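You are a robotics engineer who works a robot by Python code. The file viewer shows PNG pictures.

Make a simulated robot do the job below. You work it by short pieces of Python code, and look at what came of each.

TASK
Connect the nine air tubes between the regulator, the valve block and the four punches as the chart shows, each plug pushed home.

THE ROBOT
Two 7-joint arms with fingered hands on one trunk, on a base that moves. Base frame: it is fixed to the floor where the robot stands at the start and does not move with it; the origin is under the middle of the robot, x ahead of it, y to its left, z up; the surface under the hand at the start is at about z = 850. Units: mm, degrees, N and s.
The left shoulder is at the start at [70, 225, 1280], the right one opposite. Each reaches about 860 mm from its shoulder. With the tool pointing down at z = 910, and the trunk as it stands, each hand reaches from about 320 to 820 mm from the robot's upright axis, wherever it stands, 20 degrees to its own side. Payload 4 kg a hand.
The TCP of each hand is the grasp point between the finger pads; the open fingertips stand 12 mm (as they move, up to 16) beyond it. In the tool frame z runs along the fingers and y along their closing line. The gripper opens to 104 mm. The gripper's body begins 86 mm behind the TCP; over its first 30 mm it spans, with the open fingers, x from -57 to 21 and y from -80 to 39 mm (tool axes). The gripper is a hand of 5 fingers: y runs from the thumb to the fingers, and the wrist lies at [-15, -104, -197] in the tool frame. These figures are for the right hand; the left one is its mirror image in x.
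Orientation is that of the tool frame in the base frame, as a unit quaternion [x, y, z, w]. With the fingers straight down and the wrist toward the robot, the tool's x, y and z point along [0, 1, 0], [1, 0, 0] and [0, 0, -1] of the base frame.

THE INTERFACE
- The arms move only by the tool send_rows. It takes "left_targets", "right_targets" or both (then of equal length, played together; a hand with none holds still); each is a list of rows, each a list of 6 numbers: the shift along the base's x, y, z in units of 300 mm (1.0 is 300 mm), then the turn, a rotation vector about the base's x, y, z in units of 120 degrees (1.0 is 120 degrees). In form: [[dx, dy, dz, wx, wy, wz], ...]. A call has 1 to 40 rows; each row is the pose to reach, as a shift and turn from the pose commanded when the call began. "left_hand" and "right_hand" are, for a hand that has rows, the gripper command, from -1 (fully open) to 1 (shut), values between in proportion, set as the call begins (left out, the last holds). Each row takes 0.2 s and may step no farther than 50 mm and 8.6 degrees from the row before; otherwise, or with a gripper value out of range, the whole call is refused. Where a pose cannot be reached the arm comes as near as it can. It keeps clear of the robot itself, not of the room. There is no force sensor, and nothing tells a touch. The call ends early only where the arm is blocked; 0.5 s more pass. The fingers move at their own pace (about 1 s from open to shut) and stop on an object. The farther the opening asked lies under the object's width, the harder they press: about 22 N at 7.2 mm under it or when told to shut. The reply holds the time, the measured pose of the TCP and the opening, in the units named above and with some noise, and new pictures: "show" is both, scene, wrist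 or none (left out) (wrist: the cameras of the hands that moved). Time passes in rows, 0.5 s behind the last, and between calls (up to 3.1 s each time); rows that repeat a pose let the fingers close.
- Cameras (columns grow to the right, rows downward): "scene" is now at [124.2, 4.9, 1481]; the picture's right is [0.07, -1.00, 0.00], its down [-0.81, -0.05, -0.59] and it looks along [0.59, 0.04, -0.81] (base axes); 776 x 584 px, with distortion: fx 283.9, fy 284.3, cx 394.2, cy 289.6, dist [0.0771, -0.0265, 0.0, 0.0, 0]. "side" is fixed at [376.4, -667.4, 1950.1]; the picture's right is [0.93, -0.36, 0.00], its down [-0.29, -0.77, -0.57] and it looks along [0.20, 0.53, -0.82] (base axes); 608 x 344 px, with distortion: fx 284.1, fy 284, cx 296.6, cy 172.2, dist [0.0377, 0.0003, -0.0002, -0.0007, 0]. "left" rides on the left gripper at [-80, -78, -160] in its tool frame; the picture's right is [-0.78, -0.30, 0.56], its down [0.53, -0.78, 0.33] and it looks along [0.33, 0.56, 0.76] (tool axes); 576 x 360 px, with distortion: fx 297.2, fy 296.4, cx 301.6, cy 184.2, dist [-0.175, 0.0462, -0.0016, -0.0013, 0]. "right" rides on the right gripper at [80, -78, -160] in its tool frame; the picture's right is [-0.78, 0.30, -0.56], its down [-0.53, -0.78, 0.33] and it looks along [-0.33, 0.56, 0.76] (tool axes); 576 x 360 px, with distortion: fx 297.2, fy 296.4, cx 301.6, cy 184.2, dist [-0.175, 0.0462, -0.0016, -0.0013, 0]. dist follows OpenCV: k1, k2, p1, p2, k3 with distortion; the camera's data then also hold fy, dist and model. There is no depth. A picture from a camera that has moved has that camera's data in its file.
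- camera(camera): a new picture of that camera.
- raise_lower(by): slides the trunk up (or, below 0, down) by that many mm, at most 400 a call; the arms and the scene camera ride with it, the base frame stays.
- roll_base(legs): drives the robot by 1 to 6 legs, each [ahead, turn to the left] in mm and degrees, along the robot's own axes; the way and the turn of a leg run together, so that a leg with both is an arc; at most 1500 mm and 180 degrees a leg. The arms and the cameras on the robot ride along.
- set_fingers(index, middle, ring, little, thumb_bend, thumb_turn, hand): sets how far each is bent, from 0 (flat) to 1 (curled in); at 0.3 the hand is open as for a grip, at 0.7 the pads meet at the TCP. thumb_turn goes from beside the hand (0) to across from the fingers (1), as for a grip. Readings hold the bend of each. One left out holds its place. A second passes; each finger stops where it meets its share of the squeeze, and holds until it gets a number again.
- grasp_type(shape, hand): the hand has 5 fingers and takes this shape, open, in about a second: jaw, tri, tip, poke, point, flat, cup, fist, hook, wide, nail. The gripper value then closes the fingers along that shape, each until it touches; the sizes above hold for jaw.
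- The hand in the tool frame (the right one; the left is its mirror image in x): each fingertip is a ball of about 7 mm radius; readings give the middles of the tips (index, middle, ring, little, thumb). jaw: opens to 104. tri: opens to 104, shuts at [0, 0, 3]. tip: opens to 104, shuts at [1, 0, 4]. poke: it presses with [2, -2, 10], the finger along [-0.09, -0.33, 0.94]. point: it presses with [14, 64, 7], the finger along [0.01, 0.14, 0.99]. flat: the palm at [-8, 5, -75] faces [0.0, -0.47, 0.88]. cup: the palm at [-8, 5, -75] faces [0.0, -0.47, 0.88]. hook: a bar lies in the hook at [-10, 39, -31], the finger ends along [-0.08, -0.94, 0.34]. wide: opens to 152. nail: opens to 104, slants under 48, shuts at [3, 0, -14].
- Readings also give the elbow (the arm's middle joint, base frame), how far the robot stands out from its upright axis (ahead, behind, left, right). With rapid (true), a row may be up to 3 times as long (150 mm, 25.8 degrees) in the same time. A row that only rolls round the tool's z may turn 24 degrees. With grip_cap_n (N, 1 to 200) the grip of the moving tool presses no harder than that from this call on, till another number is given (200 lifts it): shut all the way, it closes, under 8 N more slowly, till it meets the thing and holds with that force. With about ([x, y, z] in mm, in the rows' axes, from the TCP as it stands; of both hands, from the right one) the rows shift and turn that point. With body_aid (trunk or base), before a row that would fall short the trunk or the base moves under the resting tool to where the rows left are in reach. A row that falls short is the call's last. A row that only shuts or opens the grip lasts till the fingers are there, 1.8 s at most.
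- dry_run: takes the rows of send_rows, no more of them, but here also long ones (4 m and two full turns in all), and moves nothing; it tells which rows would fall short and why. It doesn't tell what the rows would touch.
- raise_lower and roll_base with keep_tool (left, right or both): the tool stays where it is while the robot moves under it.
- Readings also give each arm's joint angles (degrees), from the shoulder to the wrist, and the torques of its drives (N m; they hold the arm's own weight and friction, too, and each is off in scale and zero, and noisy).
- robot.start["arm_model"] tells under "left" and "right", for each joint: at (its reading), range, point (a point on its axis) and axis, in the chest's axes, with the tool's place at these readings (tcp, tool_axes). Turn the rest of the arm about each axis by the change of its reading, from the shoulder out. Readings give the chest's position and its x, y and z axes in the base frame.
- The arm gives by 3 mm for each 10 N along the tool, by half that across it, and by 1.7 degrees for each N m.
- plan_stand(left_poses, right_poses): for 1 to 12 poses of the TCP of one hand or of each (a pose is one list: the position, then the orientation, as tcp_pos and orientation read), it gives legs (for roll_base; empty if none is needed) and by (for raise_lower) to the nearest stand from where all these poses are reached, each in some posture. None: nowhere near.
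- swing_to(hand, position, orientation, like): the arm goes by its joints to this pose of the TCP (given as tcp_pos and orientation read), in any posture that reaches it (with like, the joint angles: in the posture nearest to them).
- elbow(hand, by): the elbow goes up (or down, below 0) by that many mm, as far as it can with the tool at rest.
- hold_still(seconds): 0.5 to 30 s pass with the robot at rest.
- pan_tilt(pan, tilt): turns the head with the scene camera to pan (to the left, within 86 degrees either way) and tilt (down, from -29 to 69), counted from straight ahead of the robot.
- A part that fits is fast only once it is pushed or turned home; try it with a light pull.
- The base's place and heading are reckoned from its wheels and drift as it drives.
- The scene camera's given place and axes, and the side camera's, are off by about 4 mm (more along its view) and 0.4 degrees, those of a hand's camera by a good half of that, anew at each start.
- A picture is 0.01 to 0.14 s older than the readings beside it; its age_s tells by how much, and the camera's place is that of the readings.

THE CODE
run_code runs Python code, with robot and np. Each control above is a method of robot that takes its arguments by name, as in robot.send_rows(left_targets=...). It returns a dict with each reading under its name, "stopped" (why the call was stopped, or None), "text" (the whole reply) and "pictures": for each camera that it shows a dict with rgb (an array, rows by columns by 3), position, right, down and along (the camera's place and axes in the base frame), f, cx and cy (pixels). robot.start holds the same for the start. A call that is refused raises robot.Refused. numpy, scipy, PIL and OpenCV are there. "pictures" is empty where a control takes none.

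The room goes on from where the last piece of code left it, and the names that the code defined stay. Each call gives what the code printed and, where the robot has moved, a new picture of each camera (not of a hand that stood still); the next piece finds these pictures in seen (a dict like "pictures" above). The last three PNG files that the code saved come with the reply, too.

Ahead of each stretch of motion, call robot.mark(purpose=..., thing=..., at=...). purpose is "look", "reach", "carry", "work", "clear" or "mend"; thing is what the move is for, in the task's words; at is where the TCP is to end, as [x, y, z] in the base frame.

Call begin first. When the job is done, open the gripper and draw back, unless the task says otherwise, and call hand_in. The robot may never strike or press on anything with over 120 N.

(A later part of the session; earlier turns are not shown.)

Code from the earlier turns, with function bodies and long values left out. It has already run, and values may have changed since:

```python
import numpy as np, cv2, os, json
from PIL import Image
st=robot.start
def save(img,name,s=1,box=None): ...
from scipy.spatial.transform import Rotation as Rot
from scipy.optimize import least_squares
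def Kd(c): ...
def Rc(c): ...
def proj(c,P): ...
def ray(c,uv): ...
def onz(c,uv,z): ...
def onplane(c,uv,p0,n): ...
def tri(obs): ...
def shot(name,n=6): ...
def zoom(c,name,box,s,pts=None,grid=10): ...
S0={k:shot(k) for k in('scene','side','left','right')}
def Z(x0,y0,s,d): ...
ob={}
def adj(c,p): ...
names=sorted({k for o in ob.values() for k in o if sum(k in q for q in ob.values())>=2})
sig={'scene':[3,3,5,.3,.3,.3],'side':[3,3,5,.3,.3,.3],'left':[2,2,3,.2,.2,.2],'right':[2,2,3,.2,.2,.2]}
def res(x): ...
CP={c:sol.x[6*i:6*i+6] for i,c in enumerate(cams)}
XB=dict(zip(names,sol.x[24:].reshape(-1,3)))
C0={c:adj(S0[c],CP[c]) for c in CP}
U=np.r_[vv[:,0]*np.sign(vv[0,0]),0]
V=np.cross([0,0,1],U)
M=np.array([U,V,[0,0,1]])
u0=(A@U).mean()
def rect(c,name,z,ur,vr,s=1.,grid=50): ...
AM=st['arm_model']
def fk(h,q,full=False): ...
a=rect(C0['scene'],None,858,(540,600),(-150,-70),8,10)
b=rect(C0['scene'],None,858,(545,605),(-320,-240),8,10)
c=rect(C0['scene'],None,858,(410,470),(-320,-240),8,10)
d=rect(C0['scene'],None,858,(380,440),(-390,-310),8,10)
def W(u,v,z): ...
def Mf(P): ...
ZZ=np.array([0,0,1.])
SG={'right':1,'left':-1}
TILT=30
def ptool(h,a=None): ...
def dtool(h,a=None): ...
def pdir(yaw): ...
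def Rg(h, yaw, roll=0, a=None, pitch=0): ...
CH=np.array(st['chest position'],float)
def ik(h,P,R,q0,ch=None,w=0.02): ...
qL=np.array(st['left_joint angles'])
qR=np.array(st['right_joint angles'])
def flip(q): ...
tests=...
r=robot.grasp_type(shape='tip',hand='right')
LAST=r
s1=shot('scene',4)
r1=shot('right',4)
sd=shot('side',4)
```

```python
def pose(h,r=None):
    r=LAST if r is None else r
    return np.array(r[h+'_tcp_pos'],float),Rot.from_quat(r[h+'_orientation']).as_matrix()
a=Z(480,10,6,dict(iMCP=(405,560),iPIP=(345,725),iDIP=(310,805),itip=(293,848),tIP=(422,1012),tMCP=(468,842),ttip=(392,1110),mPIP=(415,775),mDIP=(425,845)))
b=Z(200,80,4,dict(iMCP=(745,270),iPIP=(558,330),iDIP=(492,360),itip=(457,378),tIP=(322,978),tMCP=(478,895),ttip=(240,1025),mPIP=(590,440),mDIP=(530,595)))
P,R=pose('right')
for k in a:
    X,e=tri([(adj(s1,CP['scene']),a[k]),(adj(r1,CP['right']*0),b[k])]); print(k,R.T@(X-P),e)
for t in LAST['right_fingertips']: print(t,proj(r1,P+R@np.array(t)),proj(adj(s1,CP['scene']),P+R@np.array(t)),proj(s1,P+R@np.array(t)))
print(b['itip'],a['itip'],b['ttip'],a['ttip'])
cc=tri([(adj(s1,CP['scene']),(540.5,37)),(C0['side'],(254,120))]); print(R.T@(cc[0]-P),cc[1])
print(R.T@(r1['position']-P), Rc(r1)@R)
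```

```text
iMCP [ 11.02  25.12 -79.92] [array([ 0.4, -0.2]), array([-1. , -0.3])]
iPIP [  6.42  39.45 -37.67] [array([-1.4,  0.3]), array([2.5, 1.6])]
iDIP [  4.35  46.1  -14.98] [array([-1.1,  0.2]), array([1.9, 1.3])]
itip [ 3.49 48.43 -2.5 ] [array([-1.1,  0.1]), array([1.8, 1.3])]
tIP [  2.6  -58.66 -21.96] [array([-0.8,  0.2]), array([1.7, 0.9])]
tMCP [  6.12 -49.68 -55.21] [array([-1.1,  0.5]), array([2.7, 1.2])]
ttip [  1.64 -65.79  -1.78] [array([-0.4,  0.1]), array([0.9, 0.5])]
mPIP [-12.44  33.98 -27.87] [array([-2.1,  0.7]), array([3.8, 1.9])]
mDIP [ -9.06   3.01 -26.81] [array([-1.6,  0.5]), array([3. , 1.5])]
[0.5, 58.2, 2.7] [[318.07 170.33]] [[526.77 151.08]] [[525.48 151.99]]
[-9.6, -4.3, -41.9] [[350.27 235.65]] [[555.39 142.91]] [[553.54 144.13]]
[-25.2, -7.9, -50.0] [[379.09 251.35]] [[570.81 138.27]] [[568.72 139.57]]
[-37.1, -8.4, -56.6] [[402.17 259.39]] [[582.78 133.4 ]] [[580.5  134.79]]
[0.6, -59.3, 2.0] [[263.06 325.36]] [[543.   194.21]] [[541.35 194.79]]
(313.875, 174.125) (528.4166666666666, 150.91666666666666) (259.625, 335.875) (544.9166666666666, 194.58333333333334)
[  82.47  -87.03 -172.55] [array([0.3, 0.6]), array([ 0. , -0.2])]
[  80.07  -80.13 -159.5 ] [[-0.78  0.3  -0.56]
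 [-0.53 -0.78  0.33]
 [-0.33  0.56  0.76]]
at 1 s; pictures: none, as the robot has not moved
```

```python
from scipy.spatial.transform import Slerp
from scipy.interpolate import CubicSpline, PchipInterpolator
TILT=35
CMD={h:pose(h) for h in('left','right')}
TIPC={'right':np.array([0.7,0,3.5]),'left':np.array([-0.7,0,3.5])}
def tcp_for(h,X,R): return np.array(X,float)-R@TIPC[h]
def path(h,wps,step=40,dang=7.5,ease=True,n=None,start=None):
    # smooth path through waypoints [(P,R)...]; returns list of poses
    P0,R0=CMD[h] if start is None else start
    Ps=np.array([P0]+[w[0] for w in wps]); Rs=Rot.from_matrix(np.array([R0]+[w[1] for w in wps]))
    seg=np.maximum(np.linalg.norm(np.diff(Ps,axis=0),axis=1)/step,np.degrees((Rs[1:]*Rs[:-1].inv()).magnitude())/dang)
    seg=np.maximum(seg,1e-3); t=np.r_[0,np.cumsum(seg)]
    f=PchipInterpolator(t,Ps) if len(t)>2 else (lambda x:P0+np.outer(np.atleast_1d(x)/t[-1],Ps[1]-P0))
    sl=Slerp(t,Rs); td=np.linspace(0,t[-1],600); Pd=f(td); Rd=sl(td)
    c=np.r_[0,np.cumsum(np.maximum(np.linalg.norm(np.diff(Pd,axis=0),axis=1)/step,np.degrees((Rd[1:]*Rd[:-1].inv()).magnitude())/dang)+1e-9)]
    N=max(1,int(np.ceil(c[-1]+(1.2 if ease and c[-1]>1.5 else 0)))) if n is None else n
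    wgt=np.ones(N)
    if ease and N>2: wgt[0]=.55; wgt[-1]=.35; wgt[-2]=.85
    s=np.cumsum(wgt)/wgt.sum()*c[-1]; tt=np.clip(np.interp(s,c,td),0,t[-1]); tt[-1]=t[-1]
    return list(zip(f(tt),sl(tt).as_matrix()))
def rows(h,ps):
    P0,R0=CMD[h]
    return [[float(x) for x in np.r_[(p-P0)/300,np.degrees(Rot.from_matrix(r@R0.T).as_rotvec())/120]] for p,r in ps]
def dry(**kw):
    r=robot.dry_run(**{h+'_targets':rows(h,ps) for h,ps in kw.items()}); return r['text']
def report(h):
    P,R=pose(h); Pc,Rc_=CMD[h]
    return f"{h}: uvz {Mf(P)} err {Mf(P-Pc)} rot {np.degrees(Mf(Rot.from_matrix(R@Rc_.T).as_rotvec()))} gap {LAST[h+'_finger_gap']} q {np.round(LAST[h+'_joint angles']).astype(int).tolist()} chest z {LAST['chest position'][2]}"
def go(grip=None,cap=None,quiet=False,**kw):
    global LAST
    n=max(len(p) for p in kw.values())
    kw={h:list(p)+[p[-1]]*(n-len(p)) for h,p in kw.items()}
    for i in range(0,n,40):
        a={h+'_targets':rows(h,p[i:i+40]) for h,p in kw.items()}
        if grip is not None and i==0:
            for h in kw:
                g=grip.get(h) if isinstance(grip,dict) else grip
                if g is not None: a[h+'_hand']=float(g)
        if cap: a['grip_cap_n']=cap
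        r=robot.send_rows(**a); LAST=r
        for h,p in kw.items(): CMD[h]=p[i:i+40][-1]
        if r['stopped']:
            print('STOPPED',r['stopped']); print(r['text'][:600])
            for h in kw: print(report(h)); CMD[h]=pose(h)
            return False
    if not quiet:
        for h in kw: print(report(h))
    return True
def gv(gap): return 1-2*gap/104
def mark(purpose,thing,P): robot.mark(purpose=purpose,thing=thing,at=[round(float(x),1) for x in P])
h='right'; R=Rg(h,99); Ppre=W(574,-279,930)
print(dry(right=path(h,[(W(540,-280,1080),R),(Ppre,R)])))
Pm=W(520,-280,1050)
for q0 in([43,31,-49,64,85,-47,-8],[43,31,-70,64,30,-47,50],[30,20,-30,70,100,-60,-20]):
    q,e,ea=ik(h,Pm,R,q0); print(q,e,ea)
    for s in np.linspace(0,1,9):
        p,r,pts,_=fk(h,qR+(q-qR)*s,True); print('  ',Mf(p+CH),Mf(pts[5]+CH),Mf(pts[3]+CH),Mf(p+CH+r@np.array([82,-87,-172])))
```

```text
right hand would fall short: row 10, 11 (row 10: joint 7 at its end (1 is at the shoulder); short by 27.0 mm and 0.0 degrees; another posture of the arm reaches the last pose; with body_aid the robot looks for a place from which the rows are in reach)
right fingertips at the last pose, as now bent (base frame): [[673.0, -125.0, 928.0], [628.0, -179.0, 959.0], [630.0, -197.0, 956.0], [634.0, -210.0, 954.0], [564.0, -169.0, 928.0]]
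[ 48.57  48.54 -43.99  95.19  87.18 -59.51  19.61] 0.005631366214324677 0.0009758115397793175
   [ 502.09 -302.29 1222.98] [ 396.85 -294.31 1420.3 ] [ 220.7  -499.01 1266.72] [ 434.8  -203.38 1394.93]
   [ 483.3  -187.34 1225.91] [ 409.49 -310.23 1397.72] [ 215.62 -501.23 1247.85] [ 447.48 -221.37 1429.47]
   [ 467.47 -120.2  1300.03] [ 420.24 -326.24 1373.42] [ 209.15 -503.11 1229.61] [ 483.26 -277.92 1436.98]
   [ 494.95 -133.03 1391.57] [ 428.93 -342.26 1347.58] [ 201.35 -504.67 1212.09] [ 522.79 -340.58 1386.69]
   [ 564.83 -209.72 1426.52] [ 435.38 -358.21 1320.4 ] [ 192.3  -505.91 1195.42] [ 533.15 -369.48 1294.8 ]
   [ 635.63 -297.35 1367.6 ] [ 439.45 -374.03 1292.1 ] [ 182.08 -506.87 1179.68] [ 503.05 -353.48 1215.45]
   [ 658.84 -343.36 1241.1 ] [ 441.03 -389.67 1262.93] [ 170.79 -507.56 1164.96] [ 456.87 -319.65 1190.9 ]
   [ 614.35 -329.65 1114.88] [ 440.02 -405.08 1233.14] [ 158.52 -508.   1151.34] [ 430.99 -305.74 1213.29]
   [ 520. -280. 1050.] [ 436.37 -420.21 1203.  ] [ 145.39 -508.21 1138.88] [ 439.   -324.71 1237.92]
[ 47.28  47.61 -41.8   95.19  86.07 -60.85  19.53] 0.005995250632050548 0.0015042089286233856
   [ 502.09 -302.29 1222.98] [ 396.85 -294.31 1420.3 ] [ 220.7  -499.01 1266.72] [ 434.8  -203.38 1394.93]
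   [ 484.03 -186.46 1227.04] [ 409.43 -310.11 1397.96] [ 216.03 -500.84 1247.16] [ 447.22 -221.36 1430.27]
   [ 468.51 -119.49 1302.65] [ 420.18 -326.04 1373.85] [ 209.87 -502.33 1228.19] [ 482.74 -278.41 1438.37]
   [ 496.   -133.81 1395.18] [ 428.89 -342.02 1348.13] [ 202.27 -503.48 1209.92] [ 522.36 -341.49 1388.22]
   [ 565.76 -212.39 1429.97] [ 435.38 -357.97 1320.99] [ 193.32 -504.31 1192.47] [ 533.23 -370.21 1296.14]
   [ 636.47 -300.96 1369.87] [ 439.49 -373.82 1292.66] [ 183.1  -504.84 1175.96] [ 503.83 -353.61 1216.54]
   [ 659.6  -346.31 1242.  ] [ 441.09 -389.51 1263.38] [ 171.7  -505.1  1160.47] [ 458.04 -319.37 1191.71]
   [ 614.9  -330.96 1114.99] [ 440.08 -404.99 1233.41] [ 159.22 -505.09 1146.09] [ 431.9  -305.54 1213.7 ]
   [ 520. -280. 1050.] [ 436.36 -420.2  1203.01] [ 145.77 -504.85 1132.91] [ 439.   -324.7  1237.93]
[ 39.94  39.94 -27.6   95.18  78.2  -70.63  18.04] 0.005804575195353135 0.0014071295744461114
   [ 502.09 -302.29 1222.98] [ 396.85 -294.31 1420.3 ] [ 220.7  -499.01 1266.72] [ 434.8  -203.38 1394.93]
   [ 489.05 -179.22 1235.85] [ 409.07 -308.14 1400.34] [ 219.63 -497.59 1243.04] [ 444.91 -220.07 1436.5 ]
   [ 474.83 -113.03 1322.79] [ 419.87 -322.75 1378.14] [ 216.33 -495.72 1219.47] [ 478.27 -279.8  1449.48]
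   [ 501.52 -138.   1422.86] [ 428.92 -338.05 1353.73] [ 210.8  -493.4  1196.21] [ 518.67 -345.62 1400.97]
   [ 570.47 -230.36 1456.38] [ 435.89 -353.9  1327.18] [ 203.06 -490.64 1173.5 ] [ 533.8  -373.4  1307.82]
   [ 641.09 -325.82 1387.16] [ 440.45 -370.18 1298.61] [ 193.17 -487.44 1151.55] [ 509.81 -353.1  1226.23]
   [ 664.23 -366.51 1248.7 ] [ 442.25 -386.75 1268.22] [ 181.18 -483.81 1130.57] [ 466.99 -316.48 1198.99]
   [ 618.41 -339.55 1115.83] [ 440.99 -403.48 1236.25] [ 167.2  -479.77 1110.79] [ 438.82 -303.54 1217.46]
   [ 520. -280. 1050.] [ 436.37 -420.22 1203.  ] [ 151.33 -475.35 1092.39] [ 439.   -324.71 1237.92]
at 1 s; pictures: scene, side
```

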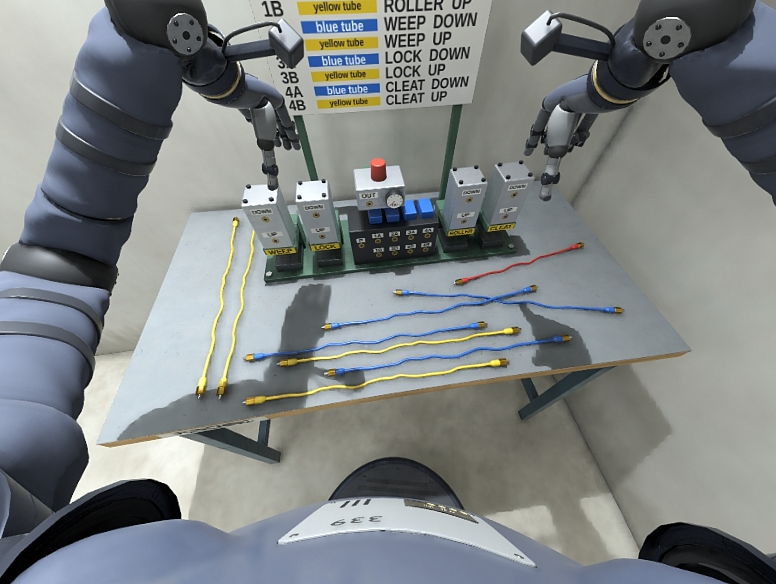

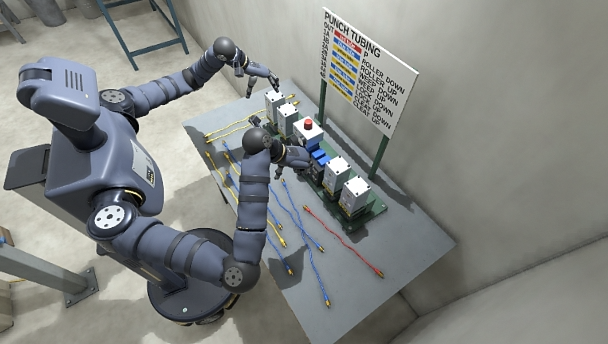

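```python
def swing(h,P,R,like):
    global LAST
    r=robot.swing_to(hand=h,position=[float(x) for x in P],orientation=[float(x) for x in Rot.from_matrix(R).as_quat()],like=[float(x) for x in like])
    LAST=r; CMD[h]=(np.array(P,float),R)
    if r['stopped']: print('STOPPED',r['stopped']); CMD[h]=pose(h)
    print(report(h))
h='right'; R=Rg(h,99); Pm=W(480,-280,1080)
q,e,ea=ik(h,Pm,R,[52,50,-55,95,80,-55,25]); print(q)
try: swing(h,Pm,R,q)
except robot.Refused as ex: print(ex)
print(LAST['text'][:300])
```

```text
[ 51.93  57.86 -48.65 105.09  91.74 -56.23  25.  ]
right: uvz [ 480.81 -279.91 1080.  ] err [0.81 0.09 0.  ] rot [ 0.02  0.07 -0.03] gap 104.1 q [52, 58, -49, 105, 92, -56, 24] chest z 1282.7
clock: 6.0
left_tcp_pos: [569.9, 217.5, 1211.2]
left_orientation: [0.707, 0.707, 0.0, 0.0]
left_finger_gap: 103.5
left_shape: jaw
left_bend: [0.3, 0.3, 0.3, 0.3, 0.3, 0.97]
left_fingertips: [[-6.2, 57.4, 3.0], [11.2, 59.2, 4.0], [28.4, 59.9, 0.5], [43.4, 57.9, -19.4], [0.3, -59.4, 1.6]]
left_joint a
at 6 s; pictures: scene, right, side
```

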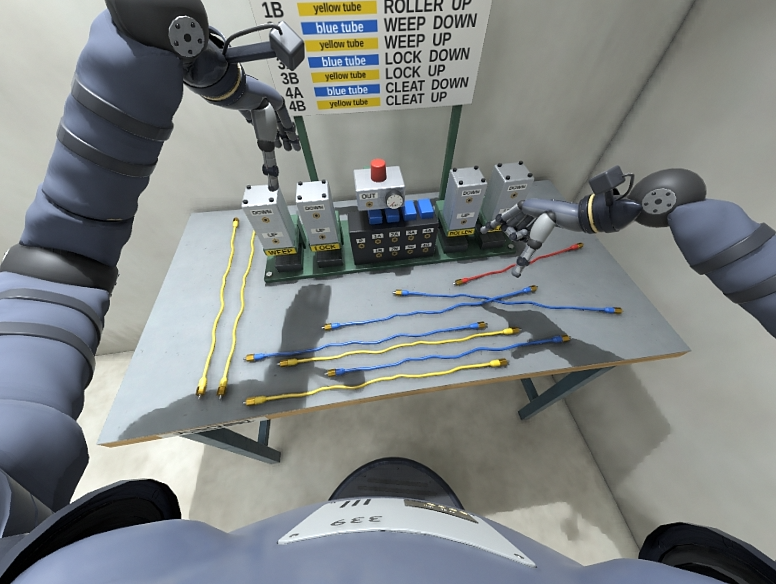

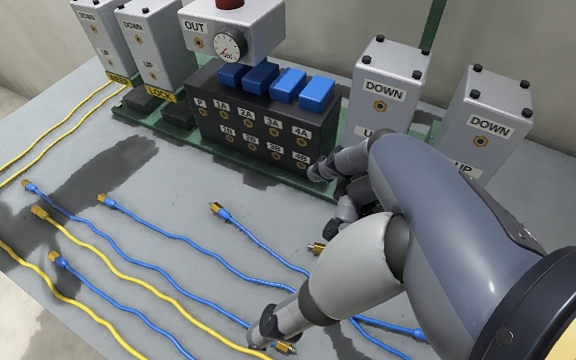

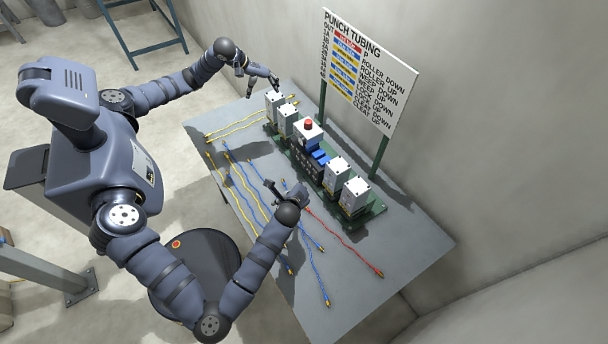

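```python
PORT={'P':(-17.9,939),'OUT':(-48.2,1067.5),'LD':(74.4,1050.3),'LU':(74.4,985.5),'WD':(185,1050.3),'WU':(185,985.5),'RD':(-287.2,1050.3),'RU':(-287.2,985.5),'CD':(-397.5,1050.3),'CU':(-397.5,985.5)}
for i in range(4):
    PORT[f'A{i+1}']=(-62.3-44.2*i,950.4); PORT[f'B{i+1}']=(-62.3-44.2*i,897.2)
PW={k:W(u0,*v) for k,v in PORT.items()}
def patch(c,O,ex,ey,hx,hy,s,img=None):
    # O centre; ex = picture right, ey = picture down (3D unit vectors); s px/mm
    xs=(np.arange(int(2*hx*s)+1)/s-hx); ys=(np.arange(int(2*hy*s)+1)/s-hy)
    XX,YY=np.meshgrid(xs,ys); P=O+XX.reshape(-1,1)*ex+YY.reshape(-1,1)*ey
    uv=proj(c,P).reshape(len(ys),len(xs),2).astype(np.float32)
    X=(P-c['position'])@Rc(c).T; bad=((X[:,2]<=0)|(np.hypot(X[:,0],X[:,1])/np.maximum(X[:,2],1e-6)>1.6)).reshape(len(ys),len(xs)); uv[bad]=-10
    return cv2.remap(c['rgb'] if img is None else img,uv[...,0],uv[...,1],cv2.INTER_CUBIC)
r2=shot('right',6); P,R=pose('right'); print(R.T@(r2['position']-P))
s2=shot('scene',4); sd2=shot('side',6)
im=patch(r2,W(u0,-106,990),-V,-ZZ,350,130,2.2); Image.fromarray(im).save('a.png')
def portsheet(c,keys,name,s=7,hw=16):
    t=[]
    for k in keys:
        im=patch(c,PW[k],-V,-ZZ,hw,hw,s); m=im.shape[0]//2
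        cv2.drawMarker(im,(m,m),(0,255,0),cv2.MARKER_CROSS,9,1); cv2.putText(im,k,(3,14),0,.5,(255,0,255),1); t.append(im)
    while len(t)%6: t.append(t[0]*0)
    Image.fromarray(np.vstack([np.hstack(t[i:i+6]) for i in range(0,len(t),6)])).save(name)
portsheet(r2,list(PW),'b.png')
```

```text
[  79.65  -79.72 -159.85]
at 6 s; pictures: a.png, b.png
```

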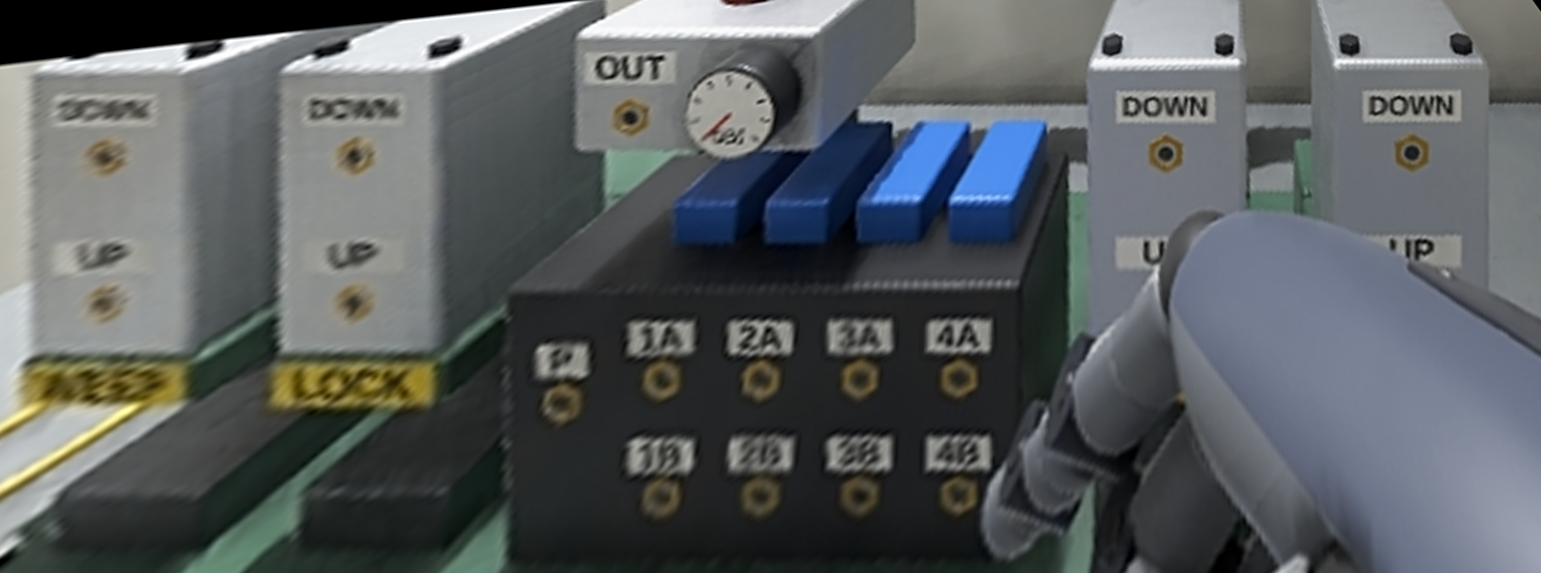

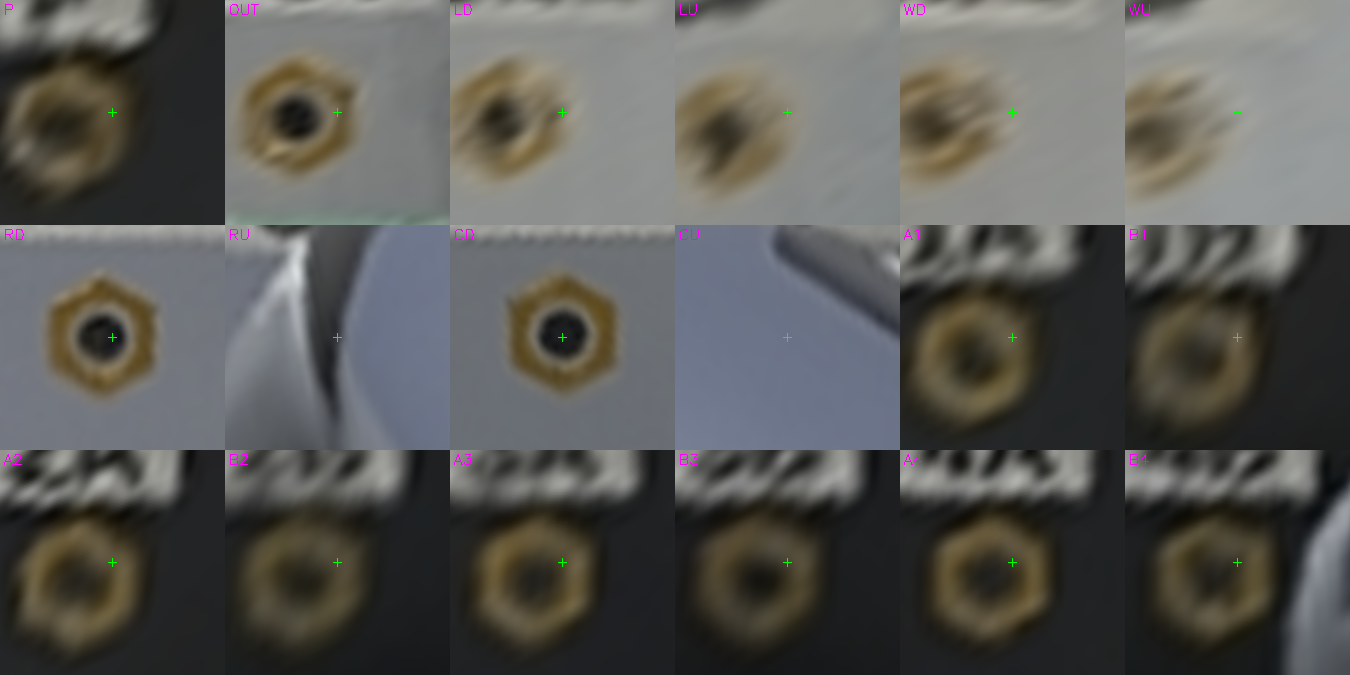

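```python
from scipy import ndimage as ndi
from scipy.sparse import lil_matrix
def findport(c,P,hw=10,s=4):
    h2=hw+10
    im=patch(c,P,-V,-ZZ,h2,h2,s).astype(float)
    y=np.clip((im[...,0]-im[...,2])/(im.mean(-1)+40),-.1,1)
    n=int(10*s); g=np.arange(-n,n+1)/s; rr=np.hypot(*np.meshgrid(g,g))
    T=ndi.gaussian_filter(((rr>4.2)&(rr<8.1)).astype(np.float32),s*1.0)
    cc=cv2.matchTemplate(y.astype(np.float32),T,cv2.TM_CCOEFF_NORMED)
    j,i=np.unravel_index(cc.argmax(),cc.shape)
    if min(i,j)<1 or max(i,j)>cc.shape[0]-2: return None,0
    dx=(cc[j,i-1]-cc[j,i+1])/(2*(cc[j,i-1]-2*cc[j,i]+cc[j,i+1])); dy=(cc[j-1,i]-cc[j+1,i])/(2*(cc[j-1,i]-2*cc[j,i]+cc[j+1,i]))
    Q=P-V*((i+dx)/s-hw)-ZZ*((j+dy)/s-hw)
    return proj(c,Q)[0],cc[j,i]
VIEWS=[]
def inpic(c,P,m=6):
    X=(P-c['position'])@Rc(c).T
    if X[2]<=0 or np.hypot(X[0],X[1])/X[2]>1.5: return False
    uv=proj(c,P)[0]; H,Wd=c['rgb'].shape[:2]; return m<uv[0]<Wd-m and m<uv[1]<H-m
FILLED=set()
def addview(cam,c,extra=None,thr=.7,hw=10,skip=(),verbose=True):
    cc=adj(c,CP[cam]); o={}
    for k,P in PW.items():
        if k in FILLED or k in skip or not inpic(cc,P): continue
        d=cc['position']-P
        if -d@U/np.linalg.norm(d)<.12: continue
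        uv,sc=findport(cc,P,hw)
        if sc>thr: o[k]=uv
    if extra: o.update(extra)
    VIEWS.append(dict(cam=cam,c=c,obs=o,p=np.zeros(6)))
    if verbose: print(cam,len(o),{k:(proj(cc,PW[k])[0]-o[k]).round(1).tolist() for k in o if k in PW})
    return len(VIEWS)-1
MP=np.array([u0,12.5,-62.3,44.2,950.4,897.2,-17.9,939,-48.2,1067.5,185,74.4,-287.2,-397.5,1050.3,985.5,0,0])
def ports(mp):
    a=np.radians(mp[1]); Uu=np.array([np.cos(a),np.sin(a),0]); Vv=np.cross(ZZ,Uu); o={}
    f=lambda v,z,du=0:Uu*(mp[0]+du)+Vv*v+ZZ*z
    for i in range(4): o[f'A{i+1}']=f(mp[2]-mp[3]*i,mp[4]); o[f'B{i+1}']=f(mp[2]-mp[3]*i,mp[5])
    o['P']=f(mp[6],mp[7]); o['OUT']=f(mp[8],mp[9],mp[16])
    for i,k in enumerate('WLRC'): o[k+'D']=f(mp[10+i],mp[14],mp[17]); o[k+'U']=f(mp[10+i],mp[15],mp[17])
    return o
FREE={k:XB[k] for k in names if k not in PW}
CAMS=['scene','side','left','right']
def fproj(c,P):
    X=(P-c['position'])@np.array([c['right'],c['down'],c['along']]).T; x=X[:,0]/X[:,2];y=X[:,1]/X[:,2]; r2=x*x+y*y; k1,k2,p1,p2,k3=c['dist']
    d=1+k1*r2+k2*r2*r2
    return np.c_[c['f']*(x*d+2*p1*x*y+p2*(r2+2*x*x))+c['cx'],c['fy']*(y*d+p1*(r2+2*y*y)+2*p2*x*y)+c['cy']]
VS=np.array([.5,.5,.5,.07,.07,.07])
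def ba(verbose=True):
    global MP,PW,FREE
    fn=[k for k in FREE if sum(k in v['obs'] for v in VIEWS)>=2]; nv=len(VIEWS); nm=len(MP)
    x0=np.r_[MP,np.concatenate([CP[c] for c in CAMS]),np.concatenate([v['p'] for v in VIEWS]),np.concatenate([FREE[k] for k in fn])]
    i1=nm+24; i2=i1+6*nv
    def f(x,sp=False):
        X={**ports(x[:nm]),**dict(zip(fn,x[i2:].reshape(-1,3)))}; r=[x[16:18]/.7]; S=[[16],[17]]
        for i,c in enumerate(CAMS): r.append(x[nm+6*i:nm+6*i+6]/sig[c]); S+=[[nm+6*i+j] for j in range(6)]
        for i,v in enumerate(VIEWS):
            ci=nm+6*CAMS.index(v['cam']); p=x[i1+6*i:i1+6*i+6]; ks=[k for k in v['obs'] if k in X]
            r.append(p/(VS*(.05 if v['cam']=='side' else 1))); 
            if sp: S+=[[i1+6*i+j] for j in range(6)]
            if not ks: continue
            cc=adj(v['c'],x[ci:ci+6]+p); e=fproj(cc,np.array([X[k] for k in ks]))-np.array([v['obs'][k] for k in ks])
            w=np.array([.25 if k in PW else .5 for k in ks])[:,None]; v['e']=dict(zip(ks,e)); e=(e/w).ravel()
            r.append(np.sign(e)*np.sqrt(2*4*(np.sqrt(1+e*e/4)-1)))
            if sp:
                for k in ks: S+=2*[list(range(ci,ci+6))+list(range(i1+6*i,i1+6*i+6))+(list(range(nm)) if k in PW else list(range(i2+3*fn.index(k),i2+3*fn.index(k)+3)))]
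        return S if sp else np.concatenate(r)
    S=f(x0,True); Sp=lil_matrix((len(S),len(x0)))
    for i,s in enumerate(S): Sp[i,s]=1
    from scipy.optimize._numdiff import approx_derivative, group_columns
    gr=group_columns(Sp); x=x0.copy()
    for it in range(8):
        J=approx_derivative(f,x,method='2-point',abs_step=1e-4,sparsity=(Sp,gr)).toarray(); H=J.T@J+1e-6*np.eye(len(x)); dx=np.linalg.solve(H,-J.T@f(x)); x+=dx
        if np.abs(dx).max()<.01: break
    r=f(x); sd=np.sqrt(np.diag(np.linalg.inv(H)))
    MP=x[:nm]; PW=ports(MP)
    for i,c in enumerate(CAMS): CP[c]=x[nm+6*i:nm+6*i+6]
    for i,v in enumerate(VIEWS): v['p']=x[i1+6*i:i1+6*i+6]
    FREE.update(zip(fn,x[i2:].reshape(-1,3)))
    if verbose:
        print('rms',np.sqrt(np.mean(r**2)).round(2),'MP',MP,'\n sd',sd[:nm])
        for i,c in enumerate(CAMS): print(c,CP[c],sd[nm+6*i:nm+6*i+6])
        print('last view',VIEWS[-1]['p'])
def vc(i): v=VIEWS[i]; return adj(v['c'],CP[v['cam']]+v['p'])
for c in CAMS: addview(c,S0[c],{k:v for k,v in ob[c].items() if k not in PW},hw=5,skip=PW.keys() if c=='side' else ())
addview('right',r1,hw=5); addview('scene',s2,hw=5); addview('right',r2,hw=13)
ba()
for v in VIEWS: print(v['cam'],v['p'],np.sqrt(np.mean(np.array(list(v['e'].values()))**2)))
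```

```text
scene 21 {'OUT': [-0.2, 0.1], 'LD': [0.0, -0.2], 'WD': [-0.1, -0.0]}
side 17 {}
left 9 {'OUT': [-0.1, -0.1], 'LD': [-0.2, 0.0]}
right 18 {'P': [-0.2, 0.7], 'OUT': [-0.0, 0.0], 'RD': [-0.2, 0.1], 'RU': [-0.0, -0.0], 'A1': [-0.1, 0.2], 'A2': [-0.0, 0.3], 'B2': [-0.2, 0.5], 'A3': [-0.3, 0.1], 'A4': [-0.1, 0.2], 'B4': [-0.4, 0.5]}
right 14 {'P': [-0.3, 0.6], 'OUT': [-0.1, -0.0], 'RD': [-0.2, 0.1], 'RU': [-0.0, -0.1], 'CD': [-0.3, 0.0], 'CU': [-0.1, -0.1], 'A1': [-0.2, 0.1], 'B1': [-0.0, 0.6], 'A2': [-0.0, 0.2], 'B2': [-0.1, 0.5], 'A3': [-0.3, 0.1], 'B3': [-0.3, 0.3], 'A4': [0.1, 0.2], 'B4': [-0.1, 0.5]}
scene 2 {'OUT': [-0.2, 0.0], 'LD': [-0.0, -0.1]}
right 13 {'OUT': [-1.5, 0.1], 'LD': [-1.6, 0.1], 'LU': [-1.5, -0.0], 'RD': [-1.6, 0.4], 'CD': [-2.0, 0.3], 'A1': [-1.5, 0.4], 'B1': [-1.5, 0.8], 'A2': [-1.4, 0.2], 'B2': [-1.1, 0.7], 'A3': [-1.2, 0.2], 'B3': [-1.2, 0.7], 'A4': [-1.3, 0.2], 'B4': [-1.2, 0.6]}
rms 0.34 MP [ 671.35   12.48  -61.88   44.12  949.84  897.84  -17.86  939.98  -47.94 1066.71  184.93   74.62 -286.68 -396.98 1049.64  984.41   -0.08   -0.03] 
 sd [1.81 0.14 1.85 0.23 1.99 2.22 1.98 2.1  1.75 1.5  2.64 2.12 1.72 2.01 1.55 1.8  0.44 0.39]
scene [-0.06 -0.78  6.68  0.01 -0.04  0.06] [2.19 2.33 2.56 0.2  0.17 0.14]
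side [ 0.51 -0.58  0.43  0.13  0.09 -0.17] [2.69 2.61 4.46 0.14 0.15 0.19]
left [-0.04  3.55 -2.23 -0.2   0.03  0.11] [1.54 1.47 1.65 0.18 0.18 0.16]
right [ 1.92 -1.21  5.25 -0.01  0.14  0.2 ] [1.22 1.42 1.2  0.11 0.11 0.11]
last view [-0.22  0.17 -0.03  0.   -0.05 -0.01]
scene [ 0.01 -0.01  0.05 -0.    0.    0.  ] 0.08156735687754153
side [ 0. -0.  0.  0.  0. -0.] 0.11806115890228028
left [-0.    0.22 -0.06 -0.02  0.    0.01] 0.053164333749494946
right [ 0.14 -0.13  0.13 -0.01  0.03  0.02] 0.07575418090296475
right [ 0.2  -0.11  0.04  0.    0.04  0.02] 0.07356289606600039
scene [-0.01 -0.01  0.02  0.   -0.    0.  ] 0.05040982377173196
right [-0.22  0.17 -0.03  0.   -0.05 -0.01] 0.10019478299471506
at 6 s; pictures: none, as the robot has not moved
```

```python
def findport(c,P,hw=10,s=4):
    h2=hw+10
    im=patch(c,P,-V,-ZZ,h2,h2,s).astype(float)
    y=np.clip((im[...,0]-im[...,2])/(im.mean(-1)+40),-.1,1)
    n=int(10*s); g=np.arange(-n,n+1)/s; GX,GY=np.meshgrid(g,g); rr=np.hypot(GX,GY)
    q=proj(c,[P,P-V,P-ZZ]); J=np.array([q[1]-q[0],q[2]-q[0]]).T
    Ci=J.T@J/.8**2; K=np.exp(-.5*(Ci[0,0]*GX**2+2*Ci[0,1]*GX*GY+Ci[1,1]*GY**2)); K/=K.sum()
    T=cv2.filter2D(((rr>4.3)&(rr<8.1)).astype(np.float32),-1,K.astype(np.float32),borderType=cv2.BORDER_CONSTANT)
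    cc=cv2.matchTemplate(y.astype(np.float32),T,cv2.TM_CCOEFF_NORMED)
    j,i=np.unravel_index(cc.argmax(),cc.shape)
    if min(i,j)<1 or max(i,j)>cc.shape[0]-2: return None,0
    dx=(cc[j,i-1]-cc[j,i+1])/(2*(cc[j,i-1]-2*cc[j,i]+cc[j,i+1])); dy=(cc[j-1,i]-cc[j+1,i])/(2*(cc[j-1,i]-2*cc[j,i]+cc[j+1,i]))
    Q=P-V*((i+dx)/s-hw)-ZZ*((j+dy)/s-hw)
    return proj(c,Q)[0],cc[j,i]
VIEWS=[]
for c in CAMS: addview(c,S0[c],{k:v for k,v in ob[c].items() if k not in PW},hw=4,skip=PW.keys() if c=='side' else (),verbose=False)
addview('right',r1,hw=4,verbose=False); addview('scene',s2,hw=4,verbose=False); addview('right',r2,hw=4,verbose=False)
ba()
for v in VIEWS: print(v['cam'],len(v['obs']),np.sqrt(np.mean(np.array(list(v['e'].values()))**2)))
h='right'; R=Rg(h,99); X=W(576,-281,900)
mark('reach','red tube, left plug',W(576,-281,858))
ps=path(h,[(tcp_for(h,W(560,-281,960),R),R),(tcp_for(h,X,R),R)]); print(dry(right=ps))
go(right=ps,grip=gv(30)); print(LAST['right_fingertips'],LAST['right_bend'])
r3=shot('right',6); addview('right',r3,hw=5); ba()
zoom(r3,'a.png',(170,130,410,330),5);
```

```text
rms 0.38 MP [ 671.1    12.53  -62.79   44.11  949.88  897.67  -18.91  940.37  -48.75 1066.74  183.91   73.59 -287.51 -397.84 1049.66  984.48   -0.04   -0.06] 
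 sd [1.67 0.12 1.61 0.2  1.77 1.96 1.7  1.82 1.53 1.42 2.3  1.88 1.53 1.78 1.46 1.67 0.34 0.27]
scene [-0.29 -1.12  6.22 -0.03  0.03  0.02] [1.84 1.94 2.12 0.14 0.14 0.1 ]
side [ 0.52 -0.69  0.55  0.11  0.1  -0.2 ] [2.68 2.59 4.19 0.13 0.14 0.18]
left [-0.05  3.57 -1.75 -0.19  0.1   0.1 ] [1.41 1.31 1.35 0.13 0.12 0.12]
right [ 1.83 -1.03  5.05  0.    0.19  0.19] [1.13 1.33 1.13 0.09 0.1  0.1 ]
last view [-0.23  0.18 -0.05 -0.   -0.05 -0.02]
scene 36 0.1135428863302039
side 17 0.11662506918495574
left 20 0.09079898465750101
right 21 0.08777320889104633
right 14 0.08029803624851983
scene 17 0.09928296550722389
right 16 0.09614316284976415
every row is in reach
right fingertips at the last pose, as now bent (base frame): [[677.0, -129.0, 901.0], [633.0, -185.0, 936.0], [637.0, -203.0, 933.0], [641.0, -216.0, 932.0], [568.0, -173.0, 901.0]]
right: uvz [ 577.52 -284.45  900.6 ] err [ 1.12 -0.9  -1.87] rot [ 0.02 -0.09 -0.08] gap 30.1 q [47, 35, -53, 66, 94, -48, -5] chest z 1280.1
[[1.0, 19.8, 2.8], [-9.0, -3.6, -47.5], [-24.6, -6.9, -54.9], [-36.3, -7.5, -61.5], [-0.4, -20.4, 1.9]] [0.6, 0.93, 0.95, 0.96, 0.59, 1.0]
right 11 {'A1': [0.1, -0.0], 'B1': [0.2, 0.1], 'A2': [0.2, -0.0], 'B2': [0.4, 0.1], 'A3': [0.3, -0.0], 'B3': [0.4, 0.1], 'A4': [0.5, -0.0], 'B4': [0.4, 0.0], 'P': [-0.1, -0.4], 'RU': [0.6, 1.0], 'CU': [0.0, 1.1]}
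rms 0.38 MP [ 671.13   12.54  -62.63   44.1   950.15  898.07  -18.75  940.44  -48.66 1067.01  183.93   73.65 -287.3  -397.49 1050.08  985.13   -0.1    -0.22] 
 sd [1.45 0.11 1.4  0.13 1.24 1.33 1.43 1.27 1.33 1.14 1.73 1.5  1.43 1.62 1.11 1.19 0.32 0.23]
scene [-0.2  -1.16  6.12 -0.02  0.01  0.02] [1.79 1.89 1.65 0.14 0.14 0.1 ]
side [ 0.49 -0.75  0.65  0.12  0.1  -0.21] [2.67 2.58 3.99 0.13 0.14 0.17]
left [-0.09  3.6  -1.98 -0.19  0.07  0.1 ] [1.24 1.27 1.26 0.13 0.12 0.11]
right [ 2.08 -0.91  5.12  0.06  0.14  0.19] [1.1  1.33 0.97 0.08 0.08 0.1 ]
last view [ 0.12  0.06 -0.02  0.03 -0.02  0.01]
at 8 s; pictures: scene, right, side, a.png
```

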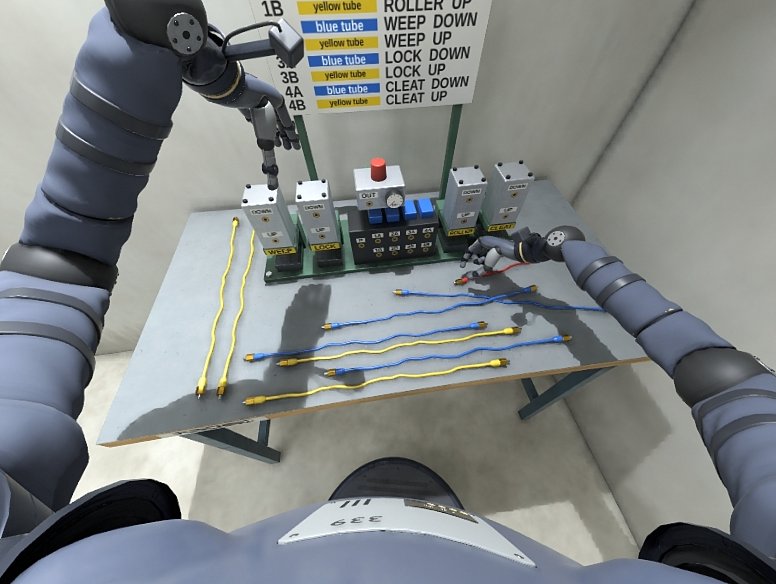

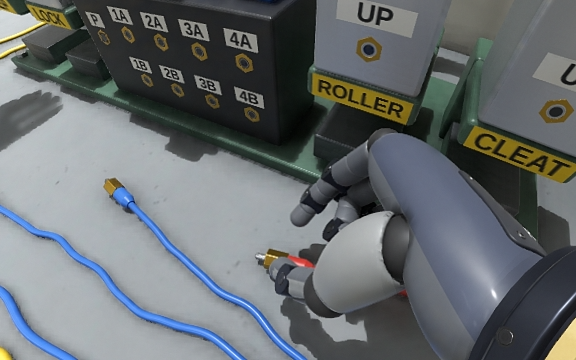

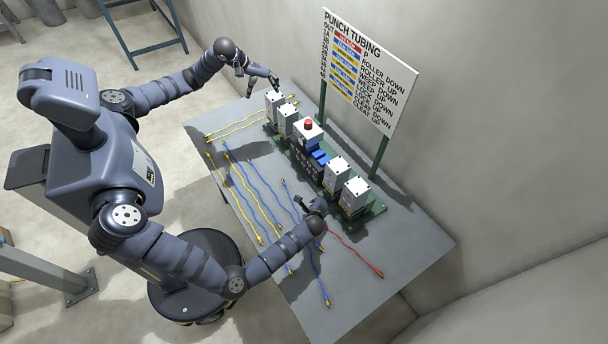

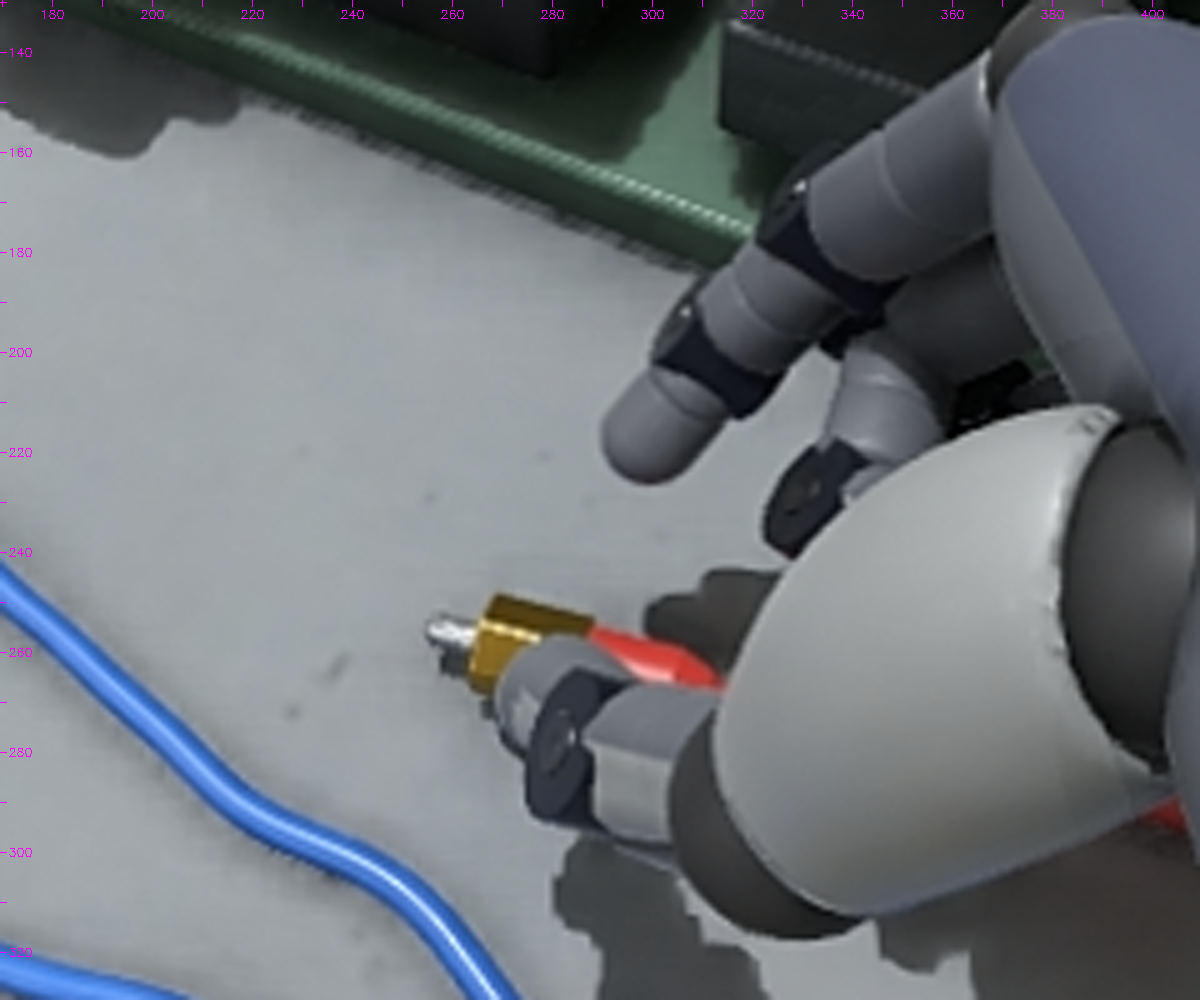

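```python
# plug model: s along the axis from the brass/boot joint (+ towards the stem)
PROF=[(-22,3.2),(-19,5.2),(-14,6.8),(0,6.8),(0.01,7.6),(16,7.6),(16.01,3),(21,3),(23,2.2),(24,.5)]
def outline(c,O,p):
    vdir=O-c['position']; n=np.cross(p,vdir); n/=np.linalg.norm(n); m=np.cross(n,p); L=[]
    for sg in(1,-1): L.append(proj(c,[O+p*s+sg*n*r for s,r in PROF]))
    th=np.linspace(0,2*np.pi,25)
    for s,r in((0,7.6),(16,7.6)): L.append(proj(c,[O+p*s+r*(n*np.cos(t)+m*np.sin(t)) for t in th]))
    return L
def overlay(c,items,half=36,s=9,ctr=None,pts=None):
    uv=proj(c,items[0][0] if ctr is None else ctr)[0]; x0=int(uv[0])-half; y0=int(uv[1])-half
    pad=cv2.copyMakeBorder(c['rgb'],400,400,400,400,cv2.BORDER_CONSTANT)
    im=np.ascontiguousarray(cv2.resize(pad[y0+400:y0+400+2*half,x0+400:x0+400+2*half],None,fx=s,fy=s,interpolation=cv2.INTER_CUBIC))
    for O,p in items:
        for L in outline(c,O,p):
            q=((L-[x0,y0]+.5)*s-.5)*16; cv2.polylines(im,[q.astype(np.int32)],False,(0,255,0),1,cv2.LINE_AA,4)
    if pts is not None:
        for q in proj(c,pts): cv2.drawMarker(im,tuple(int(round(x)) for x in ((q-[x0,y0]+.5)*s-.5)),(255,0,255),cv2.MARKER_CROSS,11,1)
    return im
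def sheet(ims,name,cols=3):
    H=max(i.shape[0] for i in ims);Wd=max(i.shape[1] for i in ims)
    ims=[cv2.copyMakeBorder(i,0,H-i.shape[0],0,Wd-i.shape[1],cv2.BORDER_CONSTANT) for i in ims]
    cols=min(cols,len(ims))
    while len(ims)%cols: ims.append(ims[0]*0)
    Image.fromarray(np.vstack([np.hstack(ims[i:i+cols]) for i in range(0,len(ims),cols)])).save(name)
P,R=pose('right'); tips=[P+R@np.array(LAST['right_fingertips'][i]) for i in(0,4)]
cs=[vc(7),vc(6),vc(3)]
O=W(576,-279,858); O2=W(564,-108,858)
sheet([overlay(cs[0],[(O,pdir(99))],48,5*2,pts=tips),overlay(cs[1],[(O,pdir(99))],24,20),overlay(cs[2],[(O,pdir(99))],24,20)],'a.png',2)
sheet([overlay(cs[0],[(O2,pdir(78))],30,16),overlay(cs[1],[(O2,pdir(78))],24,20),overlay(cs[2],[(O2,pdir(78))],24,20),overlay(vc(2),[(O2,pdir(78))],24,20)],'b.png',2)
```

```text
at 8 s; pictures: a.png, b.png
```

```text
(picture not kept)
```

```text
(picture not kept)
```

```python
PROF=[(-21.5,3.6),(-18.5,5.2),(-13,6.6),(0,6.6),(0.01,7.2),(15.7,7.2),(15.71,2.9),(22,2.9),(24,2.0),(24.8,.5)]
MOUNT={}
for h in('left','right'):
    P,R=pose(h,st); R=Rot.from_matrix(R).as_matrix(); c=st['pictures'][h]; MOUNT[h]=(R.T@(c['position']-P),Rc(c)@R)
print(MOUNT)
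def campose(h,c):
    t,Rm=MOUNT[h]; R=Rc(c).T@Rm; return c['position']-R@t,R
P,R=campose('right',r3); print(Mf(P),Mf(pose('right')[0]),Mf(CMD['right'][0]))
TIPC={'right':np.array([0.3,0,2.8]),'left':np.array([-0.3,0,2.8])}
h='right'; yaw=100.5; R=Rg(h,yaw); O=W(576,-277.7,858.5); X=O-2*pdir(yaw)
off=P-CMD[h][0]; print('off',Mf(off))
Pt=tcp_for(h,X,R)-off*np.array([1,1,.5])
go(right=path(h,[(Pt+ZZ*10,R),(Pt,R)],step=16))
r4=shot('right',4); P,R=campose(h,r4); print('tip centre',Mf(P+R@TIPC[h]),'want',Mf(X),LAST['right_joint torques'])
tips=[P+R@np.array(LAST['right_fingertips'][i]) for i in(0,4)]
Image.fromarray(overlay(adj(r4,CP[h]),[(W(576,-277.7,857.5),pdir(yaw))],55,7,pts=tips)).save('a.png')
```

```text
{'left': (array([ -80.6,  -76.9, -161.1]), array([[-0.78, -0.3 ,  0.56],
       [ 0.53, -0.78,  0.33],
       [ 0.33,  0.56,  0.76]])), 'right': (array([  80.07,  -80.13, -159.5 ]), array([[-0.78,  0.3 , -0.56],
       [-0.53, -0.78,  0.33],
       [-0.33,  0.56,  0.76]]))}
[ 578.8  -283.42  901.49] [ 577.52 -284.45  900.6 ] [ 576.4  -283.55  902.47]
off [ 2.4   0.13 -0.97]
right: uvz [ 574.62 -282.27  863.  ] err [ 0.32 -0.66  1.89] rot [0.04 0.01 0.02] gap 33.1 q [45, 32, -51, 59, 96, -48, -14] chest z 1279.2
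tip centre [ 574.95 -279.55  860.73] want [ 576.36 -279.67  858.5 ] [14.56, 0.73, 2.86, 3.95, 0.41, 0.51, 0.07]
at 9 s; pictures: scene, right, side, a.png
```

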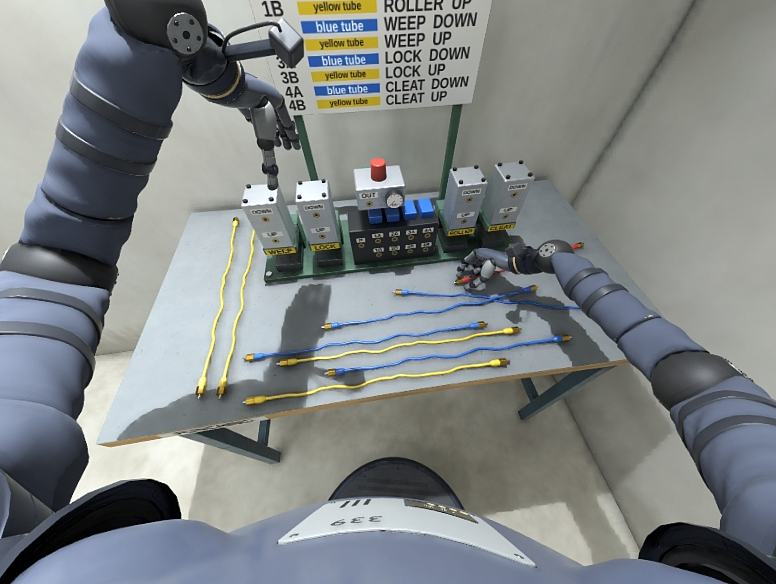

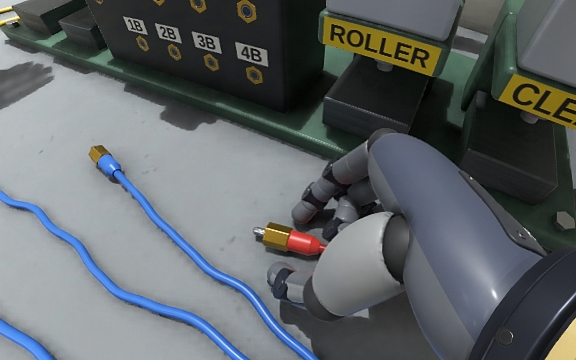

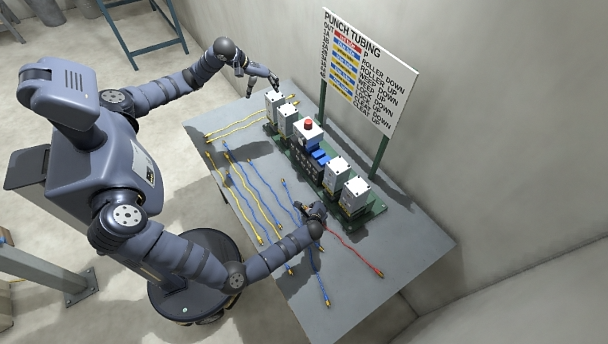

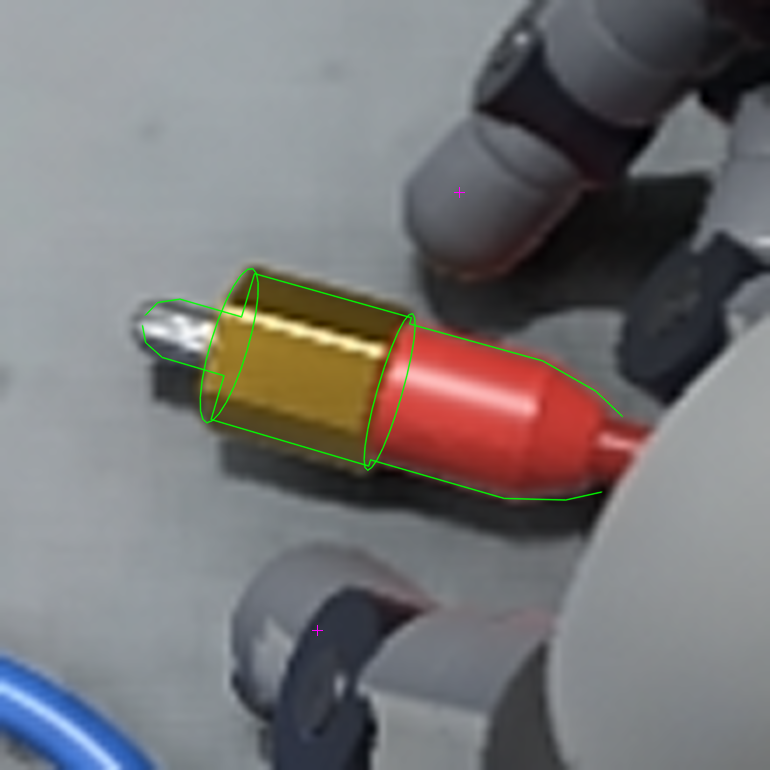

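```python
print(LAST['right_fingertips'],LAST['right_bend'],LAST['right_finger_gap'])
for t in tips: print(Mf(t))
print(LAST['text'][-900:])
zoom(r4,'a.png',(240,180,360,320),6,grid=0);
```

```text
[[1.3, 22.3, 3.8], [-8.9, -4.3, -46.6], [-24.6, -6.9, -54.9], [-36.2, -7.8, -60.7], [0.1, -23.5, 3.0]] [0.58, 0.93, 0.95, 0.96, 0.57, 1.0] 33.1
[ 596.62 -274.12  860.44]
[ 551.85 -283.88  860.49]
left_joint torques: [16.11, 2.7, 4.08, 1.92, -0.71, 0.81, 0.08]
left_elbow: [327.9, 413.6, 1198.7]
right_tcp_pos: [622.1, -151.2, 863.0]
right_orientation: [0.526, 0.795, 0.166, -0.251]
right_finger_gap: 33.1
right_shape: tip
right_bend: [0.58, 0.93, 0.95, 0.96, 0.57, 1.0]
right_fingertips: [[1.3, 22.3, 3.8], [-8.9, -4.3, -46.6], [-24.6, -6.9, -54.9], [-36.2, -7.8, -60.7], [0.1, -23.5, 3.0]]
right_joint angles: [44.7, 31.7, -51.3, 59.2, 96.0, -48.1, -13.8]
right_joint torques: [14.56, 0.73, 2.86, 3.95, 0.41, 0.51, 0.07]
right_elbow: [281.1, -385.4, 1081.9]
right joints allow a turn about the tool's z of: [120.0, -30.0]
trunk travel left (down, up): [-775.0, 165.0]
robot x, y, heading: [3.6, -0.4, 0.0]
stands out: [688.0, 270.0, 495.0, 462.0]
chest position: [-0.3, 1.0, 1279.2]
chest axes: [[1.0, -0.0001, 0.0003], [0.0001, 1.0, 0.0001], [-0.0003, -0.0001, 1.0]]
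head pan, tilt: [3.8, 53.8]
at 9 s; pictures: a.png
```

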